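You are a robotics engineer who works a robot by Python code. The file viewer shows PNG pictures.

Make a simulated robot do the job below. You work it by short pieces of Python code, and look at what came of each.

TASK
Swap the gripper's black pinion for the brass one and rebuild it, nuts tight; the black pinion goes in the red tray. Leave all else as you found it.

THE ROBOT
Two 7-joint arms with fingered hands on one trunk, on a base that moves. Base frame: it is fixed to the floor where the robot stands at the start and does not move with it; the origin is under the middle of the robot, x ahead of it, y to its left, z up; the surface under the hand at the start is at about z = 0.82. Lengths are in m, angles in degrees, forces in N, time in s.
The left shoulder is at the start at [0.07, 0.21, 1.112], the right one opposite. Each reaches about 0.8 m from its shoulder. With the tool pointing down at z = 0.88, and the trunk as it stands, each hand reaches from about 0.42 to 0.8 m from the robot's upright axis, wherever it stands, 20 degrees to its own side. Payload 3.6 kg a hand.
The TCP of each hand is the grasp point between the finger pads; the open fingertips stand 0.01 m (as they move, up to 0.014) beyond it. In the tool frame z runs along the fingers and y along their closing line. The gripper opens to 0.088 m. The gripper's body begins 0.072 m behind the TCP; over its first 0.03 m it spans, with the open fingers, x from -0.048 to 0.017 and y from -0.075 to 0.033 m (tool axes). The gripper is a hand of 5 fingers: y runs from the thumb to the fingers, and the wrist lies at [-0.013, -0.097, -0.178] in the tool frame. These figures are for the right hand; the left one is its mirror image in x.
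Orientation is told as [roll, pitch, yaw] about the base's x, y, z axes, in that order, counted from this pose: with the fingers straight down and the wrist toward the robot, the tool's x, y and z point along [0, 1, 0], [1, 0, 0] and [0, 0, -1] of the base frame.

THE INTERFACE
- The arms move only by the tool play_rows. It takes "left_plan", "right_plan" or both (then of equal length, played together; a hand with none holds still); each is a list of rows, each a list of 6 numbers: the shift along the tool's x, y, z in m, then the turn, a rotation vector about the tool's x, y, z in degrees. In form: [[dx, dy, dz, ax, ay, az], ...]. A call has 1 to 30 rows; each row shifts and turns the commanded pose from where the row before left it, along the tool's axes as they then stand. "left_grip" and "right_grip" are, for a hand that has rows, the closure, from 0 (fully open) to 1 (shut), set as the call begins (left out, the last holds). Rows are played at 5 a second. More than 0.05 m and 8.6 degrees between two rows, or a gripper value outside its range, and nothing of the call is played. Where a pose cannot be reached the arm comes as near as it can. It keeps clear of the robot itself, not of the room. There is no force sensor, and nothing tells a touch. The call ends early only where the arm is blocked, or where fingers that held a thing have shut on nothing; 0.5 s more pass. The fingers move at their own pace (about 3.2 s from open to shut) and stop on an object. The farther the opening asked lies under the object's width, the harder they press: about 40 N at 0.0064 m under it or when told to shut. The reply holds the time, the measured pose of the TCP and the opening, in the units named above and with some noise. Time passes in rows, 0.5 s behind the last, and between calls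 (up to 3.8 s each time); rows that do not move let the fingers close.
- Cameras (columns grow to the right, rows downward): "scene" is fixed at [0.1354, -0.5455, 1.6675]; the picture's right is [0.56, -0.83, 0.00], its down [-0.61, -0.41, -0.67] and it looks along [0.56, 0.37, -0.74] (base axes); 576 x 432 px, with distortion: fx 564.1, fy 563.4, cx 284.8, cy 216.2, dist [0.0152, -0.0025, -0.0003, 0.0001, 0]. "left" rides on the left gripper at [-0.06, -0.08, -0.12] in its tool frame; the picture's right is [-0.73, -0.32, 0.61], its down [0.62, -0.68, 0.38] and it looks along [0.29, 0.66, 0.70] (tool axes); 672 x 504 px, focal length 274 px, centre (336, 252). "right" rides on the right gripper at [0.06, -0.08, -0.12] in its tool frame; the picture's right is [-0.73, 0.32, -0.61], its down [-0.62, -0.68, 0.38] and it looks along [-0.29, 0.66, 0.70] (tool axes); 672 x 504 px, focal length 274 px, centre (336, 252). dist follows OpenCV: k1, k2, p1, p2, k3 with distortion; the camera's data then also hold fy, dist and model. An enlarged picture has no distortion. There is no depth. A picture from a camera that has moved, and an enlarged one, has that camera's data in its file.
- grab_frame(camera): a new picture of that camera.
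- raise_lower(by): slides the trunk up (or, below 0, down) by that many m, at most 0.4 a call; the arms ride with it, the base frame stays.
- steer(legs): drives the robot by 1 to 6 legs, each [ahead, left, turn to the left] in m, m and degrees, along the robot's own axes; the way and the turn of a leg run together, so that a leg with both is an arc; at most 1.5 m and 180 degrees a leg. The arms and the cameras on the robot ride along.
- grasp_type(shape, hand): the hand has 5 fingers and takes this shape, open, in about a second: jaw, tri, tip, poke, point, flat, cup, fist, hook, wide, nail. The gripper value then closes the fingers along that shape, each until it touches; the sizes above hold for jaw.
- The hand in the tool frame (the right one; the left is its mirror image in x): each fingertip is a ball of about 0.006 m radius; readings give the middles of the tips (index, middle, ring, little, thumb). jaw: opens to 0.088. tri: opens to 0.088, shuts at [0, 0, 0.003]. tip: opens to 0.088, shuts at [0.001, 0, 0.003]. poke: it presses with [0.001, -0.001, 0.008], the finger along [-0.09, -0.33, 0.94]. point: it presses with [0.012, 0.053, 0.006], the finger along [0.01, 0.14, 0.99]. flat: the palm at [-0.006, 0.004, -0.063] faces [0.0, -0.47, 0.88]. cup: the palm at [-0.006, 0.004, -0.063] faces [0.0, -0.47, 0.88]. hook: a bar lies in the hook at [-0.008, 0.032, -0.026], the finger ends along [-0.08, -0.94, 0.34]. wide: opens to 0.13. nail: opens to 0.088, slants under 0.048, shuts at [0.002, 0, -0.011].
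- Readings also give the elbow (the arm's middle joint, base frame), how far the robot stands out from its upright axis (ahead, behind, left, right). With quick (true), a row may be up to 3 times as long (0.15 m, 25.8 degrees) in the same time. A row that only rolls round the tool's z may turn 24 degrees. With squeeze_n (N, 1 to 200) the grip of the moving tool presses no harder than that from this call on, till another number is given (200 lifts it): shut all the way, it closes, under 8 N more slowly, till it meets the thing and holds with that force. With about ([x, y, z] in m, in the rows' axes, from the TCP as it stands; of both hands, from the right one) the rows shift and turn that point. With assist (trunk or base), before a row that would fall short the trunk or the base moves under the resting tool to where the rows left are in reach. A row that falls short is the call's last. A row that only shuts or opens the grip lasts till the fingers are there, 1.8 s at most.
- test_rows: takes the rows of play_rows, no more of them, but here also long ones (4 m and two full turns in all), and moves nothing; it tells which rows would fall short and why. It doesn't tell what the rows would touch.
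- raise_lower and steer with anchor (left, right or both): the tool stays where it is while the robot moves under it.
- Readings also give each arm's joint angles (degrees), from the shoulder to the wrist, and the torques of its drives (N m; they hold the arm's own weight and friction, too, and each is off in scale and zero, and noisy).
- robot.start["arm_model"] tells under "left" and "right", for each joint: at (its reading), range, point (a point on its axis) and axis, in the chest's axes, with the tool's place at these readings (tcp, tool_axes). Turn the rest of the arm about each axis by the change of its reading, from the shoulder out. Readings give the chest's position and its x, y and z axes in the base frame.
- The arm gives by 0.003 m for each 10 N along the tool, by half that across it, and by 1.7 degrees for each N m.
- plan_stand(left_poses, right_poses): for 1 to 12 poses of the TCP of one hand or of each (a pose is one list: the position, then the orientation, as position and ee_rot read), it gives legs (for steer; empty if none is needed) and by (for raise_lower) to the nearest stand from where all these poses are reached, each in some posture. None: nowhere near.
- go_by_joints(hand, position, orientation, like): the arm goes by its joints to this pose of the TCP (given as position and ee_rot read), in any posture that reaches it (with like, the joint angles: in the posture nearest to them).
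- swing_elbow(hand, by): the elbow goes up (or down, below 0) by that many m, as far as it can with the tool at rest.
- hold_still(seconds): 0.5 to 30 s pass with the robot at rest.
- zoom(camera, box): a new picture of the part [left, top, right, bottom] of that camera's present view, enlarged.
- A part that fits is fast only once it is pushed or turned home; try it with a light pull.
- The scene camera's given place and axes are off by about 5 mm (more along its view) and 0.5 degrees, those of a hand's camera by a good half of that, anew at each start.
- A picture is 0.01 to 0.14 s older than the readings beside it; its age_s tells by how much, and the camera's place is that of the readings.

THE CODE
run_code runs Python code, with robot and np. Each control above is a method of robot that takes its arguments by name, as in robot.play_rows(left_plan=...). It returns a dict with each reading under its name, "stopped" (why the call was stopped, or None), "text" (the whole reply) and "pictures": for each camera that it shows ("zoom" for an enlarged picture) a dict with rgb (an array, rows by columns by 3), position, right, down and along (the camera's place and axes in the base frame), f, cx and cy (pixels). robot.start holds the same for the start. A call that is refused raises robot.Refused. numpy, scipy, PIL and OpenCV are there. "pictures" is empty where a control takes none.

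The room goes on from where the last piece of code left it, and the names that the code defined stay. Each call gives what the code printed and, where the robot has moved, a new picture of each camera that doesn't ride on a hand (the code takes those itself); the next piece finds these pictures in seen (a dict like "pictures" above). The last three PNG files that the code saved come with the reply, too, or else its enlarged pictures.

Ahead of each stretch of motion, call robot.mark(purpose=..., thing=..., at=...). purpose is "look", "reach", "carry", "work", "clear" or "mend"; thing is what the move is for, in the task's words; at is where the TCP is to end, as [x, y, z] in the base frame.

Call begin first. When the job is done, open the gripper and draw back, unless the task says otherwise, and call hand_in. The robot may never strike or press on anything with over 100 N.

Request:
begin()

```text
The code runs in /workdir/runs/start0.
clock: 0.0
left_position: [0.553, 0.1292, 1.1266]
left_ee_rot: [0.0, 0.1, 0.1]
left_width: 0.0879
left_shape: jaw
left_fingertips: [[-0.005, 0.0492, 0.0021], [0.0084, 0.0503, 0.0023], [0.024, 0.0503, 0.0005], [0.0358, 0.0482, -0.0158], [-0.0002, -0.0499, 0.0005]]
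left_joint angles: [121.5, 38.6, -96.5, 98.4, 84.2, -80.9, 60.6]
left_joint torques: [12.03, -0.6, 5.16, -1.95, -0.56, 0.16, 0.0]
left_elbow: [0.2914, 0.3806, 1.2424]
right_position: [0.4287, -0.3733, 1.0297]
right_ee_rot: [0.1, 0.2, 0.2]
right_width: 0.0879
right_shape: jaw
right_fingertips: [[0.0054, 0.0488, 0.0014], [-0.0086, 0.0508, 0.0029], [-0.0232, 0.05, 0.0008], [-0.0358, 0.0483, -0.016], [0.0, -0.0508, 0.0005]]
right_joint angles: [17.7, 116.4, -13.3, 125.1, 93.6, -48.3, 35.1]
right_joint torques: [4.12, 9.12, 5.48, -2.1, -0.17, 0.46, 0.05]
right_elbow: [0.0561, -0.4888, 1.2447]
trunk travel left (down, up): [-0.648, 0.292]
robot x, y, heading: [-0.0033, 0.0028, 0.0]
stands out: [0.617, 0.267, 0.445, 0.565]
chest position: [0.0025, -0.0015, 1.1122]
chest axes: [[1.0, 0.0, -0.0022], [0.0, 1.0, 0.0008], [0.0022, -0.0008, 1.0]]
at 0 s; pictures: scene
```

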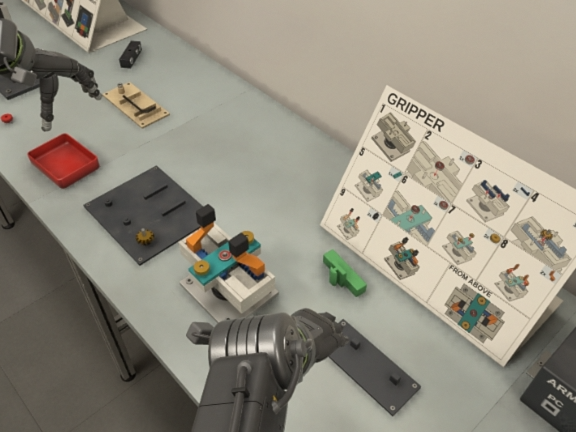

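```python
from PIL import Image
def save(p,name):
    Image.fromarray(p['rgb']).save(name)
def Z(cam,box,name):
    r=robot.zoom(camera=cam,box=box); p=r['pictures']['zoom']; save(p,name); return p
a=Z('scene',[320,80,576,370],'a.png')
b=Z('scene',[165,195,295,325],'b.png')
c=Z('scene',[75,155,215,275],'c.png')
print(a['rgb'].shape,{k:v for k,v in a.items() if k!='rgb'})
print(robot.start.keys()); print(robot.start['arm_model'])
```

```text
(435, 576, 3) {'position': array([ 0.1354, -0.5455,  1.6675]), 'right': array([ 0.5554, -0.8316,  0.    ]), 'down': array([-0.6137, -0.4098, -0.6748]), 'along': array([ 0.5612,  0.3748, -0.738 ]), 'f': 846.5, 'cx': 138.8, 'cy': 204.3, 'age_s': 0.026}
dict_keys(['stopped', 'text', 'clock', 'left_position', 'left_ee_rot', 'left_width', 'left_shape', 'left_fingertips', 'left_joint angles', 'left_joint torques', 'left_elbow', 'right_position', 'right_ee_rot', 'right_width', 'right_shape', 'right_fingertips', 'right_joint angles', 'right_joint torques', 'right_elbow', 'trunk travel left (down, up)', 'robot x, y, heading', 'stands out', 'chest position', 'chest axes', 'pictures', 'arm_model'])
{'left': {'at': [121.51, 38.56, -96.46, 98.42, 84.18, -80.89, 60.61], 'range': [[-66.0, 170.0], [-23.0, 147.0], [-147.0, 147.0], [2.0, 144.0], [-164.0, 164.0], [-81.0, 81.0], [-172.0, 172.0]], 'point': [[0.0676, 0.1432, 0.0002], [0.0676, 0.2112, 0.0001], [0.1289, 0.2686, 0.0378], [0.2889, 0.3799, 0.1325], [0.3555, 0.3144, 0.1608], [0.4511, 0.1441, 0.1939], [0.4843, 0.1441, 0.1501]], 'axis': [[0.0, -1.0, 0.0008], [-0.5245, 0.0007, 0.8514], [-0.6658, -0.6236, -0.4096], [0.4614, 0.0873, -0.8829], [-0.4825, 0.8598, -0.1671], [-0.6939, -0.4917, -0.5261], [-0.6042, 0.0, 0.7968]], 'slides': [False, False, False, False, False, False, False], 'tcp': [0.5485,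 0.1315, 0.0164], 'tool_axes': [[-0.0009, 1.0, -0.0007], [1.0, 0.0009, 0.003], [0.003, -0.0007, -1.0]]}, 'right': {'at': [17.67, 116.42, -13.33, 125.07, 93.58, -48.28, 35.14], 'range': [[-66.0, 170.0], [-23.0, 147.0], [-147.0, 147.0], [2.0, 144.0], [-164.0, 164.0], [-81.0, 81.0], [-172.0, 172.0]], 'point': [[0.0676, -0.1415, 0.0004], [0.0676, -0.2094, 0.0005], [0.0551, -0.2918, 0.0395], [0.0547, -0.487, 0.1336], [0.1507, -0.47, 0.1303], [0.3266, -0.3847, 0.0984], [0.3599, -0.3847, 0.0546]], 'axis': [[0.0, -1.0, 0.0008], [-0.9522, -0.0002, -0.3055], [-0.136, -0.8952, 0.4244], [-0.0466, 0.4337, 0.8998], [0.8881, 0.4304, -0.1614], [0.4593, -0.8171, 0.3483], [0.6045, 0.0002, -0.7966]], 'slides': [False, False, False, False, False, False, False], 'tcp': [0.4241, -0.3721, -0.0791], 'tool_axes': [[-0.0009, 1.0, -0.0005], [1.0, 0.0009, 0.0033], [0.0033, -0.0005, -1.0]]}}
at 0 s; pictures: a.png, b.png, c.png
```

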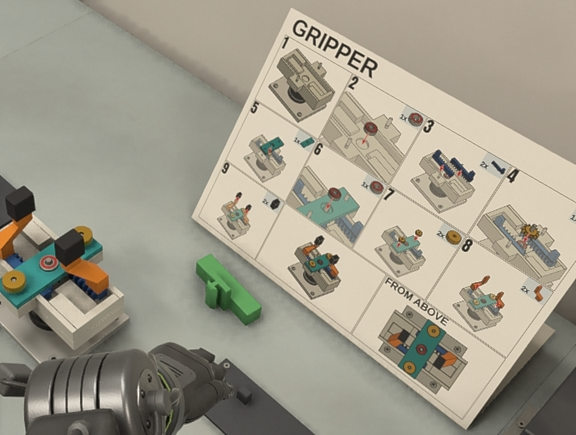

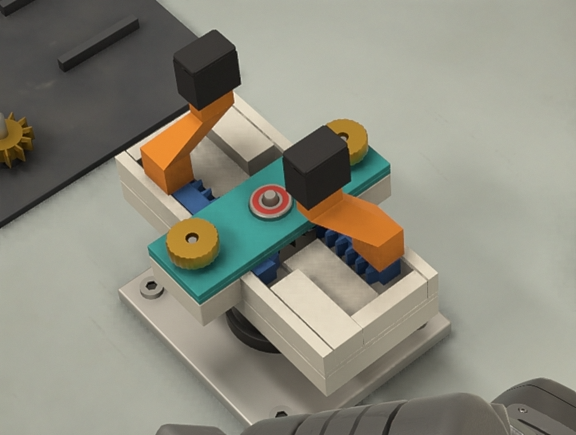

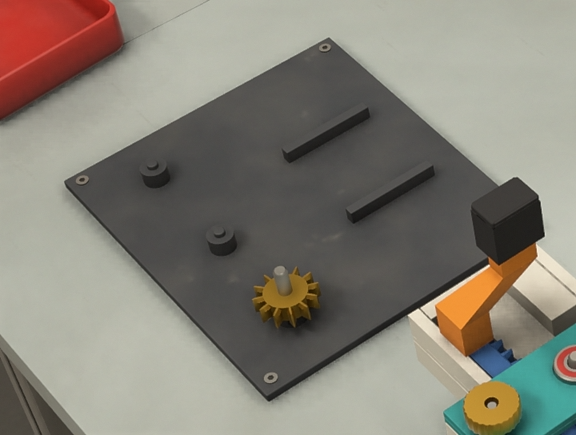

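```python
a=Z('scene',[360,100,480,200],'a.png')
b=Z('scene',[460,160,576,280],'b.png')
c=Z('scene',[325,155,445,255],'c.png')
```

```text
at 0 s; pictures: a.png, b.png, c.png
```

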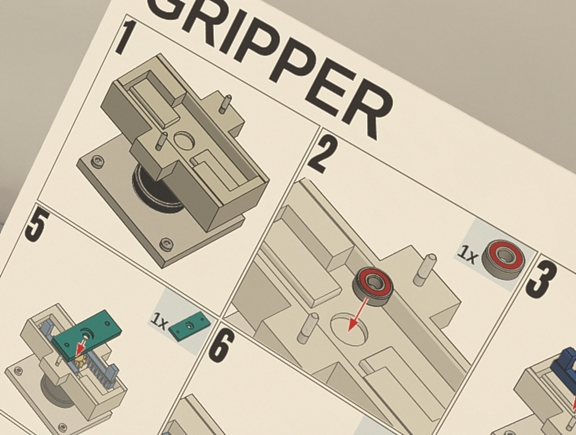

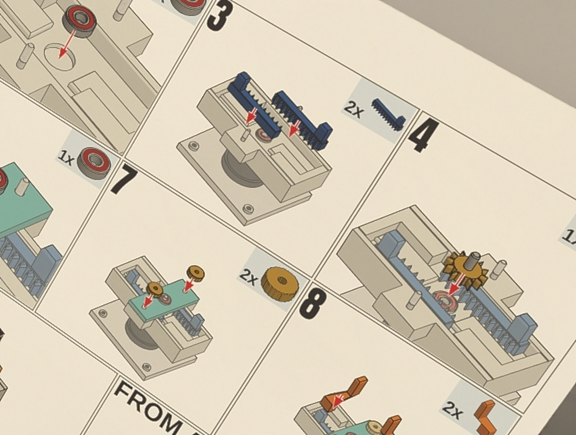

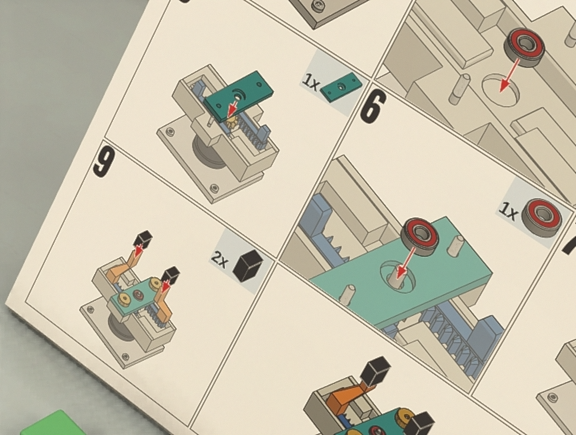

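```python
a=Z('scene',[430,205,560,310],'a.png')
b=Z('scene',[425,255,535,350],'b.png')
c=Z('scene',[305,235,435,420],'c.png')
```

```text
at 0 s; pictures: a.png, b.png, c.png
```

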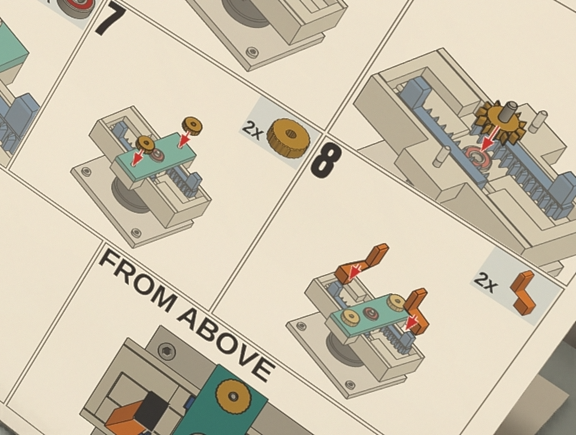

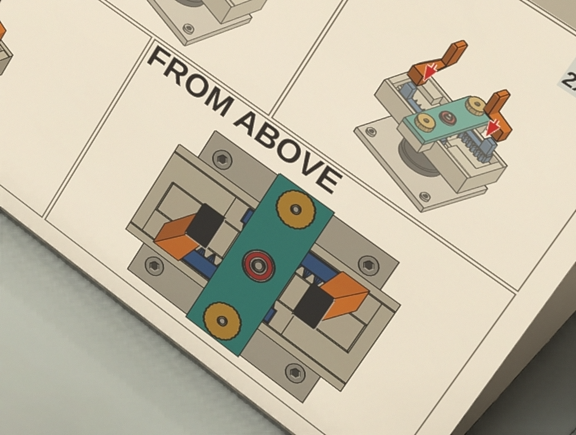

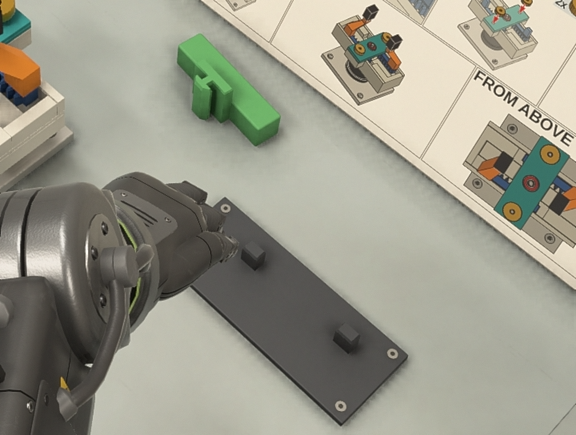

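```python
def G(cam,name):
    r=robot.grab_frame(camera=cam); p=r['pictures'][cam]; save(p,name); return p
L0=G('left','a.png'); R0=G('right','b.png'); S0=G('scene','c.png')
for p in (L0,R0): print({k:v for k,v in p.items() if k!='rgb'})
```

```text
{'position': array([0.4743, 0.0706, 1.2473]), 'right': array([-0.3215, -0.7257, -0.6084]), 'down': array([-0.6819,  0.6231, -0.3831]), 'along': array([ 0.6572,  0.2917, -0.6951]), 'f': 274.4, 'cx': 336.0, 'cy': 252.0, 'age_s': 0.043}
{'position': array([ 0.3494, -0.3147,  1.1511]), 'right': array([ 0.3241, -0.7261,  0.6064]), 'down': array([-0.6809, -0.6241, -0.3833]), 'along': array([ 0.6567, -0.2887, -0.6966]), 'f': 274.4, 'cx': 336.0, 'cy': 252.0, 'age_s': 0.054}
at 0 s; pictures: a.png, b.png, c.png
```

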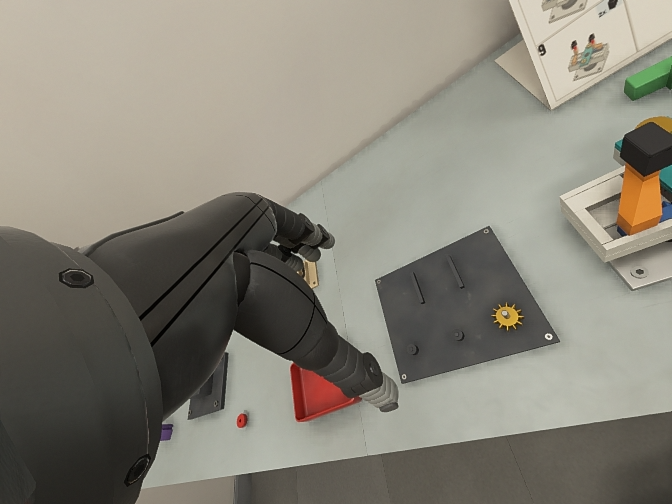

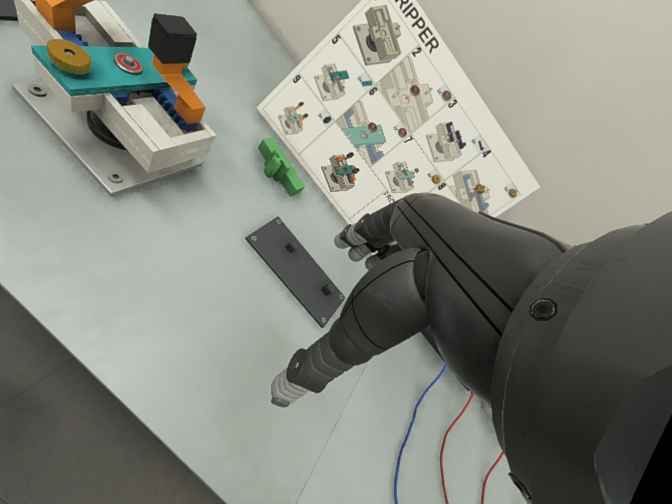

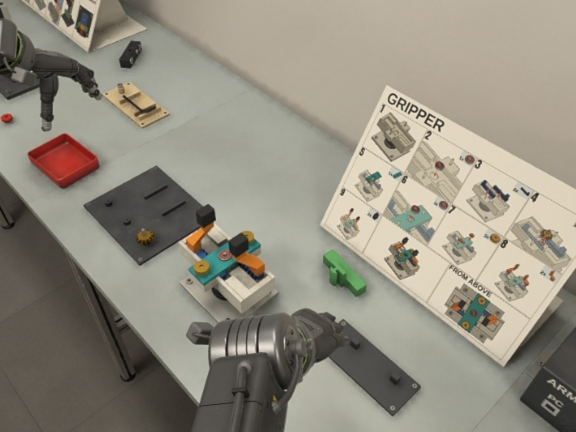

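```python
zr=Z('right',[0,0,240,200],'a.png')
zl=Z('left',[532,105,672,305],'b.png')
zl2=Z('left',[365,215,575,395],'c.png')
for p in (zr,zl,zl2): print(p['rgb'].shape,{k:v for k,v in p.items() if k!='rgb'})
```

```text
(504, 672, 3) {'position': array([ 0.3494, -0.3147,  1.1511]), 'right': array([ 0.3241, -0.7261,  0.6064]), 'down': array([-0.6809, -0.6241, -0.3833]), 'along': array([ 0.6567, -0.2887, -0.6966]), 'f': 691.4, 'cx': 846.7, 'cy': 635.0, 'age_s': 0.054}
(504, 672, 3) {'position': array([0.4743, 0.0706, 1.2473]), 'right': array([-0.3215, -0.7257, -0.6084]), 'down': array([-0.6819,  0.6231, -0.3831]), 'along': array([ 0.6572,  0.2917, -0.6951]), 'f': 691.4, 'cx': -174.7, 'cy': 370.4, 'age_s': 0.043}
(504, 672, 3) {'position': array([0.4743, 0.0706, 1.2473]), 'right': array([-0.3215, -0.7257, -0.6084]), 'down': array([-0.6819,  0.6231, -0.3831]), 'along': array([ 0.6572,  0.2917, -0.6951]), 'f': 768.3, 'cx': -39.2, 'cy': 103.6, 'age_s': 0.043}
at 0 s; pictures: a.png, b.png, c.png
```

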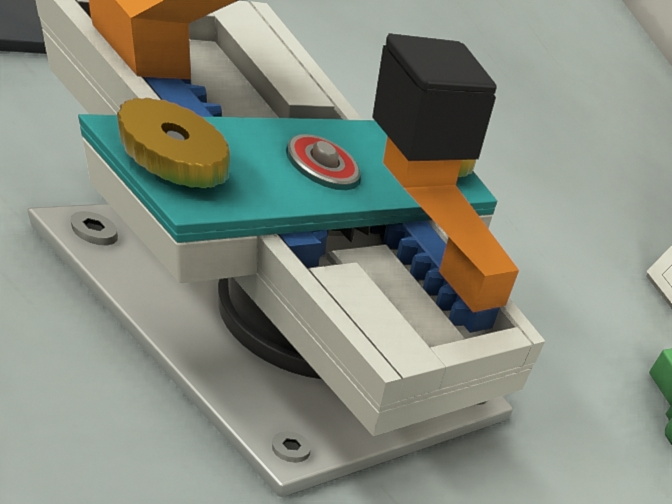

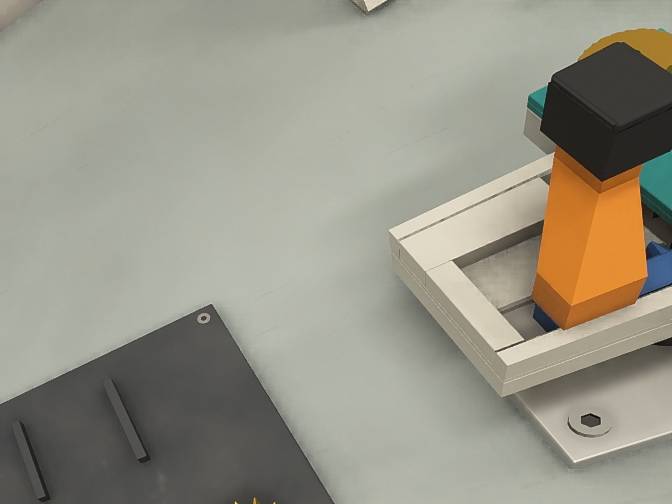

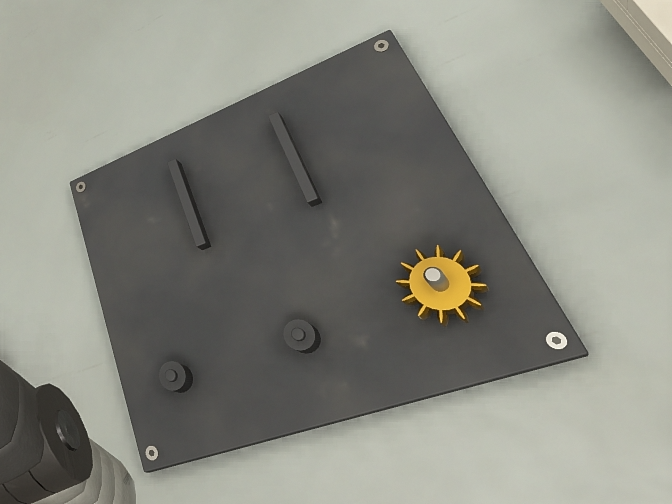

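```python
zs1=Z('scene',[180,200,276,272],'a.png')
zs2=Z('scene',[184,235,280,307],'b.png')
zs3=Z('scene',[300,238,396,310],'c.png')
for p in (zs1,zs2,zs3): print(p['rgb'].shape,{k:v for k,v in p.items() if k!='rgb'})
```

```text
(435, 576, 3) {'position': array([ 0.1354, -0.5455,  1.6675]), 'right': array([ 0.5554, -0.8316,  0.    ]), 'down': array([-0.6137, -0.4098, -0.6748]), 'along': array([ 0.5612,  0.3748, -0.738 ]), 'f': 3388.3, 'cx': 628.9, 'cy': 98.4, 'age_s': 0.026}
(435, 576, 3) {'position': array([ 0.1354, -0.5455,  1.6675]), 'right': array([ 0.5554, -0.8316,  0.    ]), 'down': array([-0.6137, -0.4098, -0.6748]), 'along': array([ 0.5612,  0.3748, -0.738 ]), 'f': 3385.4, 'cx': 604.5, 'cy': -111.8, 'age_s': 0.026}
(435, 576, 3) {'position': array([ 0.1354, -0.5455,  1.6675]), 'right': array([ 0.5554, -0.8316,  0.    ]), 'down': array([-0.6137, -0.4098, -0.6748]), 'along': array([ 0.5612,  0.3748, -0.738 ]), 'f': 3388.3, 'cx': -91.5, 'cy': -130.0, 'age_s': 0.026}
at 0 s; pictures: a.png, b.png, c.png
```

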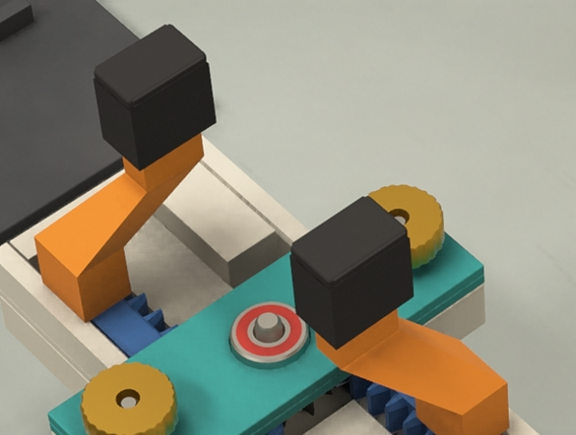

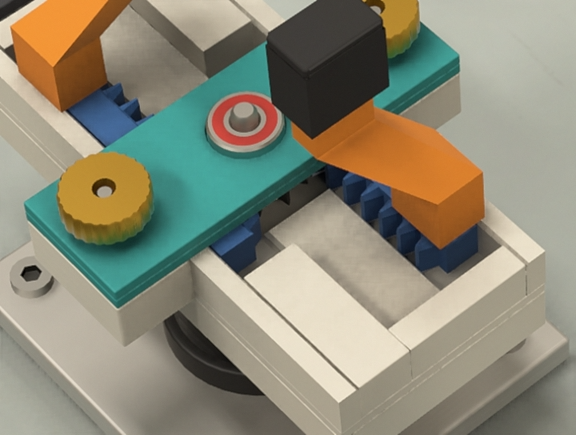

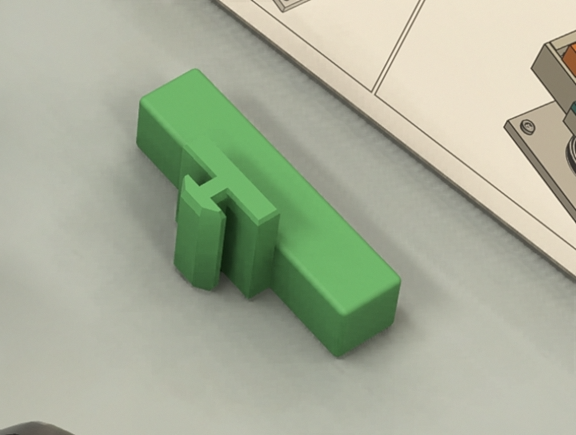

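```python
np.set_printoptions(precision=4,suppress=True)
def ray(p,u,v):
    d=np.array(p['along'])+np.array(p['right'])*(u-p['cx'])/p['f']+np.array(p['down'])*(v-p['cy'])/p.get('fy',p['f'])
    return np.array(p['position']),d/np.linalg.norm(d)
def tri(*obs):
    A=np.zeros((3,3));b=np.zeros(3);R=[ray(p,*uv) for p,uv in obs]
    for o,d in R:
        M=np.eye(3)-np.outer(d,d);A+=M;b+=M@o
    x=np.linalg.solve(A,b)
    return x,[round(float(np.linalg.norm(np.cross(x-o,d))),4) for o,d in R]
def onz(p,uv,z):
    o,d=ray(p,*uv);return o+d*(z-o[2])/d[2]
def proj(p,X):
    v=np.array(X)-p['position'];z=v@p['along']
    return np.array([p['cx']+p['f']*(v@p['right'])/z,p['cy']+p.get('fy',p['f'])*(v@p['down'])/z])
for n,a_,b_ in [('shaft',(325,149),(244,110)),('nut1',(175,131),(105,187)),('cov nr',(177,229),(118,294)),('cov nl',(79,115),(24,203)),('cov fr',(495,201),(459,56)),('bolt',(93,226),(31,272)),('hous nr',(386,382),(342,403)),('hous fr',(543,342),(545,252)),('padR top nr',(419,86),(306,59)),('padR top fr',(494,88),(386,8)),('fingR foot n',(476,280),(441,204)),('fingR foot f',(517,270),(484,175)),('fingR foot n bot',(471,313),(442,249))]:
    print(n,*tri((zr,a_),(zs2,b_)))
zs4=Z('scene',[80,160,220,265],'a.png')
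zs5=Z('scene',[15,120,115,195],'b.png')
zs6=Z('scene',[320,315,440,420],'c.png')
```

```text
shaft [ 0.573  -0.1358  0.9282] [0.003, 0.003]
nut1 [ 0.5294 -0.1228  0.9325] [0.0033, 0.0033]
cov nr [ 0.5107 -0.1405  0.9182] [0.0032, 0.0032]
cov nl [ 0.5226 -0.0974  0.9153] [0.0038, 0.0038]
cov fr [ 0.625  -0.1709  0.9223] [0.0021, 0.0021]
bolt [ 0.5481 -0.0638  0.828 ] [0.0035, 0.0035]
hous nr [ 0.506  -0.2176  0.9336] [0.0011, 0.0011]
hous fr [ 0.5837 -0.2276  0.9183] [0.0013, 0.0013]
padR top nr [ 0.5585 -0.1735  0.9899] [0.0031, 0.0031]
padR top fr [ 0.5817 -0.1819  0.9928] [0.0028, 0.0028]
fingR foot n [ 0.5768 -0.1983  0.9262] [0.0014, 0.0014]
fingR foot f [ 0.584  -0.208   0.9383] [0.0014, 0.0014]
fingR foot n bot [ 0.569  -0.2041  0.9184] [0.0016, 0.0016]
at 0 s; pictures: a.png, b.png, c.png
```

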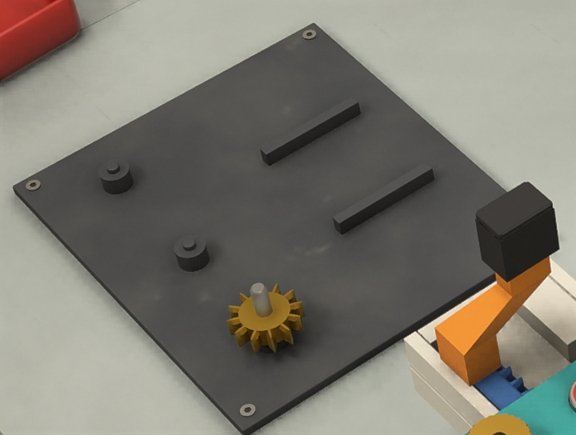

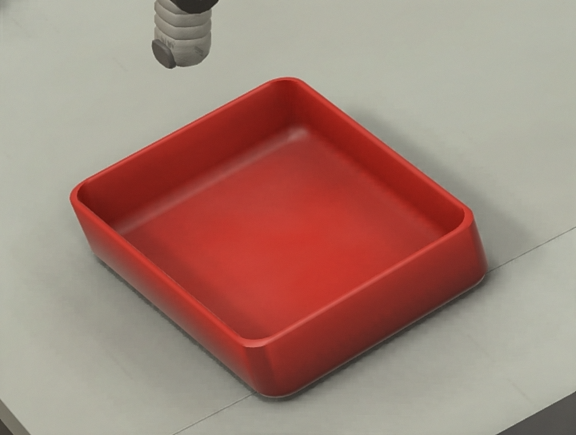

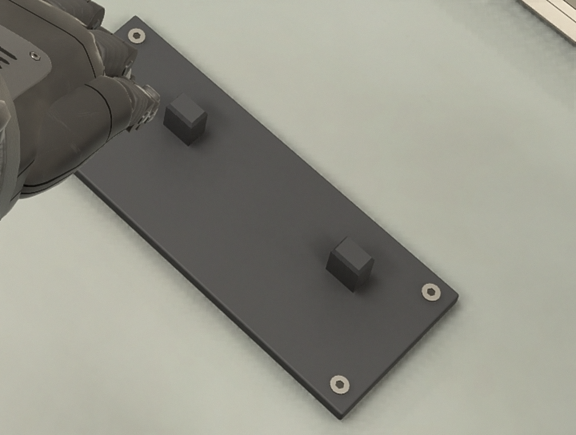

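```python
for n,a_,b_ in [('bolt far-left',(81,187),(309,35)),('bolt near-left',(152,453),(33,185)),('bolt near-right',(556,340),(247,410)),('brass top',(432,274),(259,288)),('post A',(298,334),(189,244)),('post B',(171,375),(113,167)),('rail1 near',(315,201),(336,219)),('rail1 far',(274,115),(431,168)),('rail2 near',(202,245),(264,152)),('rail2 far',(173,160),(357,102))]:
    print(n,*tri((zl2,a_),(zs4,b_)))
for n,a_,b_ in [('padL top near-left',(613,127),(95,73)),('padL top far-left',(552,77),(170,25)),('padL top far-right',(622,42),(206,56))]:
    print(n,*tri((zl,a_),(zs1,b_)))
print('bolt',tri((zl,(590,420)),(zs2,(31,272)),(zr,(93,226))), tri((zl,(590,420)),(zr,(93,226))),tri((zl,(590,420)),(zs2,(31,272))))
for uv in [(70,198),(288,77),(473,212),(253,346)]: print(onz(zs5,uv,0.85))
for uv in [(186,108),(352,253)]: print(onz(zs6,uv,0.84))
```

```text
bolt far-left [0.7365 0.1933 0.8314] [0.0035, 0.0035]
bolt near-left [0.5812 0.2351 0.8257] [0.0038, 0.0038]
bolt near-right [0.5356 0.0463 0.8267] [0.0039, 0.0039]
brass top [0.5739 0.0667 0.8624] [0.0035, 0.0035]
post A [0.5891 0.1326 0.8381] [0.0037, 0.0037]
post B [0.6054 0.2002 0.8385] [0.0037, 0.0037]
rail1 near [0.6402 0.0857 0.838 ] [0.0029, 0.0029]
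rail1 far [0.6954 0.0733 0.8341] [0.0033, 0.0033]
rail2 near [0.6558 0.1479 0.8364] [0.0033, 0.0033]
rail2 far [0.7092 0.134  0.8363] [0.0036, 0.0036]
padL top near-left [ 0.5771 -0.079   0.9964] [0.0032, 0.0032]
padL top far-left [ 0.6011 -0.0851  0.9974] [0.0027, 0.0027]
padL top far-right [ 0.597  -0.1009  0.9978] [0.0025, 0.0025]
bolt (array([ 0.547 , -0.0669,  0.8324]), [0.0025, 0.0047, 0.0024]) (array([ 0.5493, -0.0682,  0.8314]), [0.0003, 0.0003]) (array([ 0.5457, -0.066 ,  0.8342]), [0.0035, 0.0035])
[0.5982 0.4377 0.85  ]
[0.6927 0.4246 0.85  ]
[0.6769 0.3056 0.85  ]
[0.5817 0.3178 0.85  ]
[ 0.5968 -0.3775  0.84  ]
[ 0.5773 -0.4602  0.84  ]
at 0 s; pictures: none, as the robot has not moved
```

```python
zh=Z('scene',[0,20,150,140],'a.png')
zh2=Z('right',[240,170,560,420],'b.png')
zs7=Z('scene',[485,245,557,305],'c.png')
print(robot.start['text'])
```

```text
clock: 0.0
left_position: [0.553, 0.1292, 1.1266]
left_ee_rot: [0.0, 0.1, 0.1]
left_width: 0.0879
left_shape: jaw
left_fingertips: [[-0.005, 0.0492, 0.0021], [0.0084, 0.0503, 0.0023], [0.024, 0.0503, 0.0005], [0.0358, 0.0482, -0.0158], [-0.0002, -0.0499, 0.0005]]
left_joint angles: [121.5, 38.6, -96.5, 98.4, 84.2, -80.9, 60.6]
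left_joint torques: [12.03, -0.6, 5.16, -1.95, -0.56, 0.16, 0.0]
left_elbow: [0.2914, 0.3806, 1.2424]
right_position: [0.4287, -0.3733, 1.0297]
right_ee_rot: [0.1, 0.2, 0.2]
right_width: 0.0879
right_shape: jaw
right_fingertips: [[0.0054, 0.0488, 0.0014], [-0.0086, 0.0508, 0.0029], [-0.0232, 0.05, 0.0008], [-0.0358, 0.0483, -0.016], [0.0, -0.0508, 0.0005]]
right_joint angles: [17.7, 116.4, -13.3, 125.1, 93.6, -48.3, 35.1]
right_joint torques: [4.12, 9.12, 5.48, -2.1, -0.17, 0.46, 0.05]
right_elbow: [0.0561, -0.4888, 1.2447]
trunk travel left (down, up): [-0.648, 0.292]
robot x, y, heading: [-0.0033, 0.0028, 0.0]
stands out: [0.617, 0.267, 0.445, 0.565]
chest position: [0.0025, -0.0015, 1.1122]
chest axes: [[1.0, 0.0, -0.0022], [0.0, 1.0, 0.0008], [0.0022, -0.0008, 1.0]]
at 0 s; pictures: a.png, b.png, c.png
```

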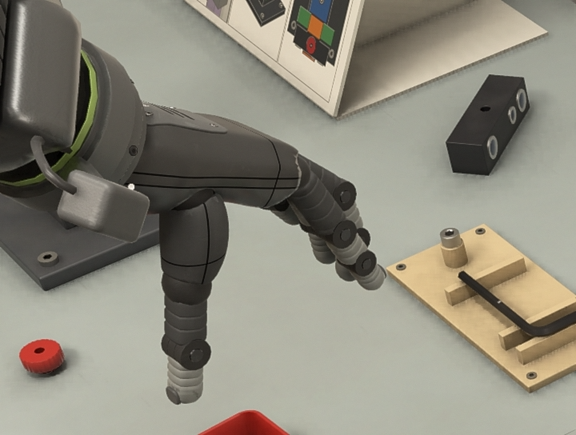

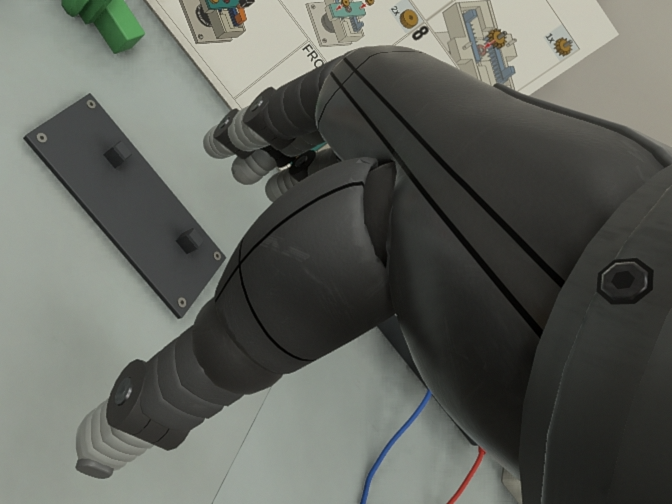

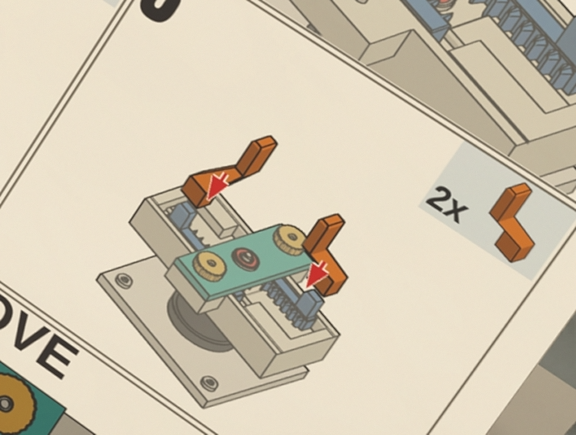

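```python
zr2=Z('right',[120,5,240,145],'a.png')
zr3=Z('right',[25,0,145,90],'b.png')
zs8=Z('scene',[465,170,576,275],'c.png')
```

```text
at 0 s; pictures: a.png, b.png, c.png
```

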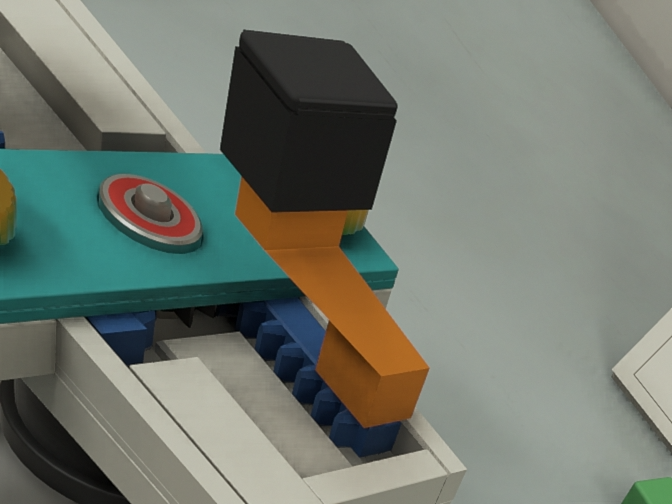

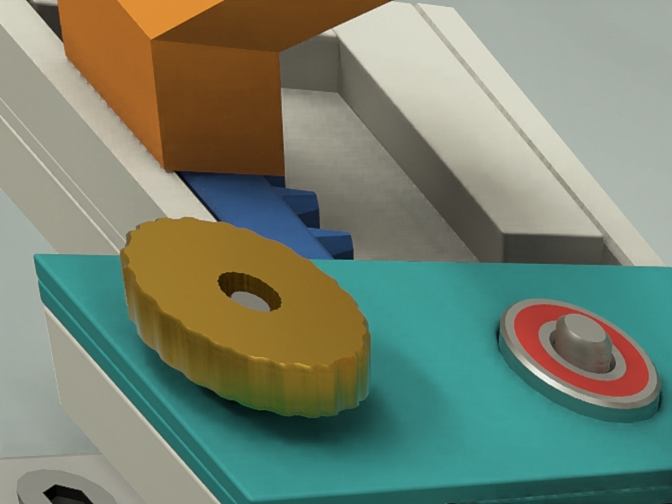

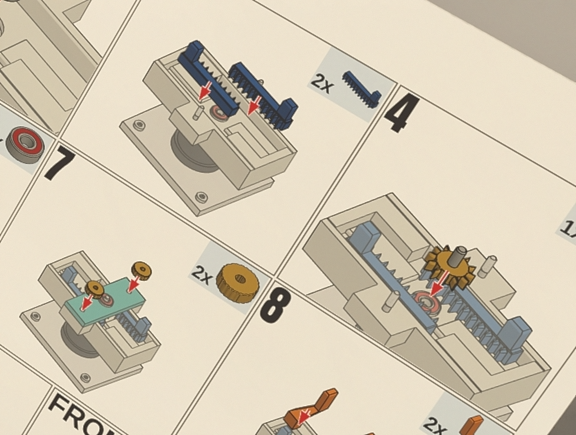

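```python
from scipy.optimize import least_squares
from scipy.spatial.transform import Rotation as Rot
import cv2
def Rz(d):
    return Rot.from_euler('z',d,degrees=True).as_matrix()
K0=dict(cx=.575,cy=-.137,cz=.92,th=-14,a=.06,b=.022,n=.045,hn=.012,hs=.008,hu=.035,hv=.09,hz=-.006,bu=.045,bv=.055,bz=-.09,fu0=.012,fu1=.028,fv0=.055,fv1=.075,fz0=-.005,fz1=.015,pu=.009,pv0=.035,pv1=.047,pz0=.04,du=.013,dv0=.03,dv1=.05,dz0=.05,dz1=.075,sl=0.)
OB={'zr':[('0,0,hs',325,149),('-n,0,hn',175,131),('-a,-b,0',177,229),('-a,b,0',79,115),('a,-b,0',495,201),('-hu,-hv,hz',386,382),('hu,-hv,hz',543,342),('-bu,bv,bz',93,226),('-bu,-bv,bz',291,444)],
'zr2':[('fu0,-fv1,fz1',379,376),('fu1,-fv1,fz1',429,369),('fu0,-fv1,fz0',364,428),('fu1,-fv1,fz0',412,418),('fu0,-fv0,fz1',328,321),('fu0,-fv0,fz0',316,372),('-pu,-pv1,pz0',266,250),('pu,-pv1,pz0',339,247),('-pu,-pv0,pz0',236,213),('-du,-dv1,dz0',273,211),('du,-dv1,dz0',372,208),('-du,-dv0,dz0',220,149),('-du,-dv1,dz1',296,112),('du,-dv1,dz1',396,112),('-du,-dv0,dz1',237,47),('0,0,hs',152,195),('a,-b,0',397,269),('hu,-hv,hz',466,469)],
'zr3':[('-fu1,fv0+sl,fz1',152,39),('-fu0,fv0+sl,fz1',279,52),('-fu1,fv0+sl,fz0',163,170),('-fu0,fv0+sl,fz0',285,176),('-n,0,hn',249,291),('0,0,hs',583,330),('-a,b,0',34,254)],
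'zl':[('hu,hv,hz',388,231),('-hu,hv,hz',506,366),('-bu,bv,bz',590,420),('-fu1,fv1+sl,fz1',570,305),('-fu1,fv1+sl,fz0',563,329),('-fu1,fv0+sl,fz1',646,277),('-fu1,fv0+sl,fz0',635,303),('-fu0,fv1+sl,fz1',537,273),('-fu0,fv1+sl,fz0',532,298),('a,b,0',529,94),('-du,dv1+sl,dz0',603,181),('du,dv1+sl,dz0',540,129)],
'zs1':[('-fu1,fv1+sl,fz1',35,237),('-fu1,fv0+sl,fz1',77,277),('-fu1,fv0+sl,fz0',88,322),('-fu1,fv1+sl,fz0',46,284),('-fu0,fv0+sl,fz0',131,294),('-du,dv0+sl,dz0',141,171),('du,dv0+sl,dz0',216,122),('-du,dv1+sl,dz0',105,135),('-du,-dv1,dz0',335,349),('du,-dv1,dz0',413,298),('-du,-dv0,dz0',296,311),('fu0,-fv1,fz1',463,415),('fu1,-fv1,fz1',507,385),('fu1,-fv0,fz1',461,341),('a,-b,0',484,266),('-a,b,0',48,414),('0,0,hs',267,321),('-n,0,hn',128,398),('n,0,hn',399,217)],
'zs2':[('-a,-b,0',118,294),('-a,b,0',24,203),('a,-b,0',459,56),('-hu,-hv,hz',342,403),('hu,-hv,hz',545,252),('-bu,bv,bz',31,272),('fu0,-fv1,fz1',441,204),('fu1,-fv1,fz1',484,175),('fu0,-fv1,fz0',442,249),('fu1,-fv1,fz0',484,217)]}
CAM={'zr':'right','zr2':'right','zr3':'right','zl':'left','zl2':'left','zs1':'scene','zs2':'scene','zs4':'scene'}
FREE=[('bfl',(81,187),(309,35)),('bnl',(152,453),(33,185)),('bnr',(556,340),(247,410)),('brass',(432,274),(259,288)),('postA',(298,334),(189,244)),('postB',(171,375),(113,167))]
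def corr(p,c):
    q=dict(p);R=Rot.from_rotvec(c[3:6]).as_matrix()
    q['position']=np.array(p['position'])+c[:3]
    for k in('right','down','along'):q[k]=R@np.array(p[k])
    return q
keys=list(K0)
def kit2w(K,P): return np.array([K['cx'],K['cy'],K['cz']])+Rz(K['th'])@np.array(P,float)
def res(x,show=False):
    K=dict(zip(keys,x));n=len(keys);C={'scene':x[n:n+6],'left':x[n+6:n+12],'right':x[n+12:n+18]};F=x[n+18:].reshape(-1,3);r=[]
    for nm,ob in OB.items():
        p=corr(globals()[nm],C[CAM[nm]])
        for e,u,v in ob:
            d=proj(p,kit2w(K,eval(e,{},K)))-(u,v);r+=list(d/1.5)
            if show and np.abs(d).max()>2.5:print(nm,e,d)
    for (nm,a_,b_),X in zip(FREE,F):
        r+=list((proj(corr(zl2,C['left']),X)-a_)/1.5)+list((proj(corr(zs4,C['scene']),X)-b_)/1.5)
    r+=[(F[0,2]-F[1,2])/.0002,(F[0,2]-F[2,2])/.0002,(F[4,2]-F[5,2])/.0002]
    for k,s in(('scene',1),('left',.55),('right',.55)):
        r+=list(C[k][:3]/(.004*s))+list(C[k][3:]/(np.radians(.4)*s))
    return np.array(r)
x0=np.r_[list(K0.values()),np.zeros(18),np.concatenate([tri((zl2,a_),(zs4,b_))[0] for _,a_,b_ in FREE])]
s=least_squares(res,x0,x_scale='jac');res(s.x,True)
K=dict(zip(keys,s.x));n=len(keys)
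print({k:round(v,4) for k,v in K.items()});print(s.x[n:n+18].reshape(3,6));print(s.x[n+18:].reshape(-1,3),s.cost)
print(np.sqrt(np.diag(np.linalg.inv(s.jac.T@s.jac)))[:4])
CS=s.x[n:n+6]
```

```text
zr2 fu0,-fv0,fz1 [ 2.9141 -4.1782]
zr2 -du,-dv1,dz1 [-3.2263 -0.5786]
zr2 du,-dv1,dz1 [0.674  4.7049]
zr2 -du,-dv0,dz1 [ 0.5268 -3.8745]
{'cx': np.float64(0.5815), 'cy': np.float64(-0.1319), 'cz': np.float64(0.913), 'th': np.float64(-13.6779), 'a': np.float64(0.0619), 'b': np.float64(0.0212), 'n': np.float64(0.0482), 'hn': np.float64(0.0148), 'hs': np.float64(0.0075), 'hu': np.float64(0.0368), 'hv': np.float64(0.0856), 'hz': np.float64(-0.0077), 'bu': np.float64(0.0464), 'bv': np.float64(0.0564), 'bz': np.float64(-0.0833), 'fu0': np.float64(0.0157), 'fu1': np.float64(0.0321), 'fv0': np.float64(0.0459), 'fv1': np.float64(0.066), 'fz0': np.float64(-0.0071), 'fz1': np.float64(0.0134), 'pu': np.float64(0.0099), 'pv0': np.float64(0.0378), 'pv1': np.float64(0.0482), 'pz0': np.float64(0.0397), 'du': np.float64(0.0131), 'dv0': np.float64(0.0347), 'dv1': np.float64(0.0512), 'dz0': np.float64(0.054), 'dz1': np.float64(0.0786), 'sl': np.float64(-0.0008)}
[[ 0.0026 -0.0023 -0.001   0.001  -0.0017 -0.0034]
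 [ 0.0013  0.0004 -0.0015  0.004   0.0017 -0.0004]
 [-0.0021  0.0003  0.0018 -0.0044 -0.0024  0.0018]]
[[0.7454 0.197  0.8232]
 [0.5857 0.2362 0.8232]
 [0.5399 0.0469 0.8232]
 [0.5786 0.0674 0.8585]
 [0.594  0.1337 0.8343]
 [0.6106 0.202  0.8343]] 48.761168882561975
[0.0019 0.0017 0.0024 0.1683]
at 0 s; pictures: none, as the robot has not moved
```

```python
AM=robot.start['arm_model']
R0m=np.array([[0,1,0],[1,0,0],[0,0,-1.]]).T
def rpy2R(e): return Rot.from_euler('xyz',e,degrees=True).as_matrix()@R0m
def R2rpy(R): return Rot.from_matrix(R@R0m.T).as_euler('xyz',degrees=True)
def rv(a,t):
    a=np.array(a,float);a=a/np.linalg.norm(a);t=np.radians(t)
    Kx=np.array([[0,-a[2],a[1]],[a[2],0,-a[0]],[-a[1],a[0],0]])
    return np.eye(3)+np.sin(t)*Kx+(1-np.cos(t))*Kx@Kx
def fk(h,q,full=False):
    m=AM[h];R=np.eye(3);t=np.zeros(3);P=[];A=[]
    for i in range(7):
        p=np.array(m['point'][i]);P.append(R@p+t);A.append(R@np.array(m['axis'][i]))
        Ri=rv(m['axis'][i],q[i]-m['at'][i]);t=t+R@(p-Ri@p);R=R@Ri
    x=R@np.array(m['tcp'])+t;Rt=R@np.array(m['tool_axes']).T
    return (x,Rt,np.array(P),np.array(A)) if full else (x,Rt)
CH=np.array([0.0025,-0.0015,1.1122])
def ik(h,p,R,q0=None,ch=CH,hd=0,marg=2):
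    m=AM[h];lo,hi=np.array(m['range']).T;lo=lo+marg;hi=hi-marg
    q=np.clip(np.array(m['at'] if q0 is None else q0,float),lo+1e-3,hi-1e-3)
    p=Rz(-hd)@(np.array(p)-ch);R=Rz(-hd)@R
    def f(q):
        x,Rt=fk(h,q);return np.r_[(x-p)*5,Rot.from_matrix(Rt@R.T).as_rotvec(),2e-3*(((q-(lo+hi)/2)/((hi-lo)/2))**3)]
    def J(q):
        x,Rt,P,A=fk(h,q,True);return np.vstack([np.cross(A,x-P).T*5*np.pi/180,A.T*np.pi/180,np.diag(6e-3*((q-(lo+hi)/2)/((hi-lo)/2))**2/((hi-lo)/2))])
    s=least_squares(f,q,J,bounds=(lo,hi),max_nfev=60)
    return s.x,np.linalg.norm(s.fun[:6])
TH=K['th']
for h in('left','right'):
  for nm,P in(('near',(-.048,0,.012)),('far',(.048,0,.012))):
    out=[]
    for y in range(-180,181,15):
        q,e=ik(h,kit2w(K,P),rpy2R([0,0,y]))
        if e<2e-3: out.append(y)
    print(h,nm,out)
for h,P,y in(('left',(0,0,0),-45),('left',(0,0,0),-104),('right',(0,0,0),-14),('right',(0,0,0),76)):
    q,e=ik(h,kit2w(K,P),rpy2R([0,0,y]));print(h,y,q.round(),e,fk(h,q,True)[2][3]+CH)
```

```text
left near [-120, -105, -90, -75, -60, -45, -30, -15, 0, 15, 30]
left far [-60, -45, -30, -15, 0]
right near [0, 15, 30, 45, 60, 75]
right far []
left -45 [ 90.   4. -94.  70.  75. -52.  27.] 2.3526870218353576e-06 [0.3781 0.1997 1.1103]
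left -104 [ 87. -19. -84.  11. 119. -79. -78.] 0.0043717162095780245 [0.3504 0.0821 1.1012]
right -14 [-64. 145.  53. 106.  63. -57.  96.] 0.11911073397534408 [ 0.3154 -0.3678  1.2136]
right 76 [-64. 145.  44.  85. 154. -38. -65.] 0.08652148502728399 [ 0.3154 -0.3702  1.2098]
at 0 s; pictures: none, as the robot has not moved
```

```python
SEEDS=[[90,30,-90,80,80,-50,30],[90,30,90,80,-80,50,-30],[90,30,90,80,80,-50,30],[90,30,-90,80,-80,50,-30],[40,20,0,80,0,0,0],[40,20,-30,80,120,-40,0],[40,20,-30,80,0,40,-90],[40,20,-30,80,0,-40,90]]
def ikm(h,p,R,ch=CH,hd=0):
    best=None
    for s_ in SEEDS:
        q,e=ik(h,p,R,s_,ch,hd)
        if best is None or e<best[1]:best=(q,e)
        if e<1e-3:break
    return best
for dy in(0,.1):
 for dx,dz in((0,0),(0.05,0),(0.05,0.08)):
  ch=CH+[dx,dy,dz]
  for h in('left','right'):
   o=[]
   for nm,P in(('near',(-.048,0,.012)),('far',(.048,0,.012))):
    out=[]
    for y in range(-165,166,15):
        q,e=ik(h,kit2w(K,P),rpy2R([0,0,y]),SEEDS[0],ch)
        if e<2e-3: out.append(y)
    o.append((nm,min(out),max(out),len(out)) if out else None)
   print(dx,dy,dz,h,o)
print(ikm('right',kit2w(K,(0,0,0)),rpy2R([0,0,76])))
```

```text
0 0 0 left [('near', -120, 30, 11), ('far', -60, 0, 5)]
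0 0 0 right [('near', -75, 120, 14), ('far', -60, 90, 11)]
0.05 0 0 left [('near', -135, 30, 12), ('far', -90, 15, 8)]
0.05 0 0 right [('near', -90, 135, 16), ('far', -75, 105, 13)]
0.05 0 0.08 left [('near', -135, 30, 12), ('far', -90, 15, 8)]
0.05 0 0.08 right [('near', -90, 150, 17), ('far', -75, 120, 14)]
0 0.1 0 left [('near', -90, -15, 6), None]
0 0.1 0 right [('near', -75, 120, 14), ('far', -75, 90, 12)]
0.05 0.1 0 left [('near', -120, 0, 9), None]
0.05 0.1 0 right [('near', -75, 120, 14), ('far', -75, 105, 13)]
0.05 0.1 0.08 left [('near', -105, 0, 8), None]
0.05 0.1 0.08 right [('near', -90, 135, 16), ('far', -90, 105, 14)]
(array([ 87.5516,  40.0202, -90.2796,  78.1634, 113.9767, -59.6879,
       -45.2387]), np.float64(3.3670801194471583e-06))
at 0 s; pictures: none, as the robot has not moved
```

```python
robot.mark(purpose='reach',thing="gripper's right finger",at=[0.592,-0.192,0.92])
r=robot.grasp_type(shape='tip',hand='right');print(r['text'])
robot.mark(purpose='reach',thing="nut",at=[0.535,-0.12,0.925])
r=robot.grasp_type(shape='tri',hand='left');print(r['text'])
zh=Z('scene',[0,20,150,140],'a.png')
R1=G('right','b.png');L1=G('left','c.png')
print([onz(S0,uv,.82) for uv in[(2,160),(100,285),(195,400)]])
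```

```text
clock: 0.9
left_position: [0.5529, 0.1294, 1.1264]
left_ee_rot: [0.1, 0.1, 0.0]
left_width: 0.0879
left_shape: jaw
left_fingertips: [[-0.005, 0.0492, 0.0021], [0.0084, 0.0503, 0.0023], [0.024, 0.0503, 0.0005], [0.0358, 0.0482, -0.0158], [-0.0002, -0.0499, 0.0005]]
left_joint angles: [121.5, 38.6, -96.5, 98.4, 84.2, -80.9, 60.6]
left_joint torques: [11.69, -0.14, 5.23, -2.02, -0.57, 0.2, -0.01]
left_elbow: [0.2914, 0.3806, 1.2424]
right_position: [0.4285, -0.3738, 1.0299]
right_ee_rot: [0.1, 0.2, 0.1]
right_width: 0.0884
right_shape: tip
right_fingertips: [[0.0015, 0.0489, 0.0018], [-0.0064, -0.0025, -0.0353], [-0.0211, -0.0072, -0.0422], [-0.0314, -0.0072, -0.0473], [0.0, -0.0508, 0.0005]]
right_joint angles: [17.8, 116.4, -13.4, 125.0, 93.7, -48.3, 35.0]
right_joint torques: [3.78, 9.13, 5.44, -2.28, -0.17, 0.47, -0.02]
right_elbow: [0.0561, -0.4888, 1.2447]
trunk travel left (down, up): [-0.648, 0.292]
robot x, y, heading: [-0.0033, 0.0028, 0.0]
stands out: [0.617, 0.267, 0.445, 0.565]
chest position: [0.0025, -0.0014, 1.1122]
chest axes: [[1.0, 0.0, -0.0021], [0.0, 1.0, 0.0008], [0.0021, -0.0008, 1.0]]
clock: 1.8
left_position: [0.5529, 0.1294, 1.1264]
left_ee_rot: [0.1, 0.1, 0.1]
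left_width: 0.0862
left_shape: tri
left_fingertips: [[-0.0071, 0.0493, 0.0024], [0.007, 0.0495, 0.0025], [0.0211, -0.0059, -0.0416], [0.0306, -0.0065, -0.0472], [-0.0002, -0.0499, 0.0005]]
left_joint angles: [121.5, 38.6, -96.5, 98.4, 84.2, -80.9, 60.6]
left_joint torques: [11.97, -0.71, 5.32, -2.0, -0.51, 0.19, -0.03]
left_elbow: [0.2914, 0.3806, 1.2424]
right_position: [0.4285, -0.3738, 1.0298]
right_ee_rot: [0.1, 0.2, 0.2]
right_width: 0.0884
right_shape: tip
right_fingertips: [[0.0001, 0.0492, 0.0028], [-0.0069, -0.003, -0.0391], [-0.0208, -0.0059, -0.0468], [-0.031, -0.0062, -0.0524], [0.0, -0.0508, 0.0005]]
right_joint angles: [17.8, 116.4, -13.4, 125.0, 93.8, -48.3, 34.9]
right_joint torques: [4.11, 8.82, 5.26, -2.22, -0.15, 0.46, 0.05]
right_elbow: [0.0561, -0.4888, 1.2447]
trunk travel left (down, up): [-0.648, 0.292]
robot x, y, heading: [-0.0033, 0.0028, 0.0]
stands out: [0.617, 0.267, 0.445, 0.565]
chest position: [0.0025, -0.0015, 1.1122]
chest axes: [[1.0, 0.0, -0.0021], [0.0, 1.0, 0.0008], [0.0021, -0.0008, 1.0]]
[array([0.5701, 0.5066, 0.82  ]), array([0.4498, 0.0714, 0.82  ]), array([ 0.3765, -0.2151,  0.82  ])]
at 2 s; pictures: scene, a.png, b.png, c.png
```

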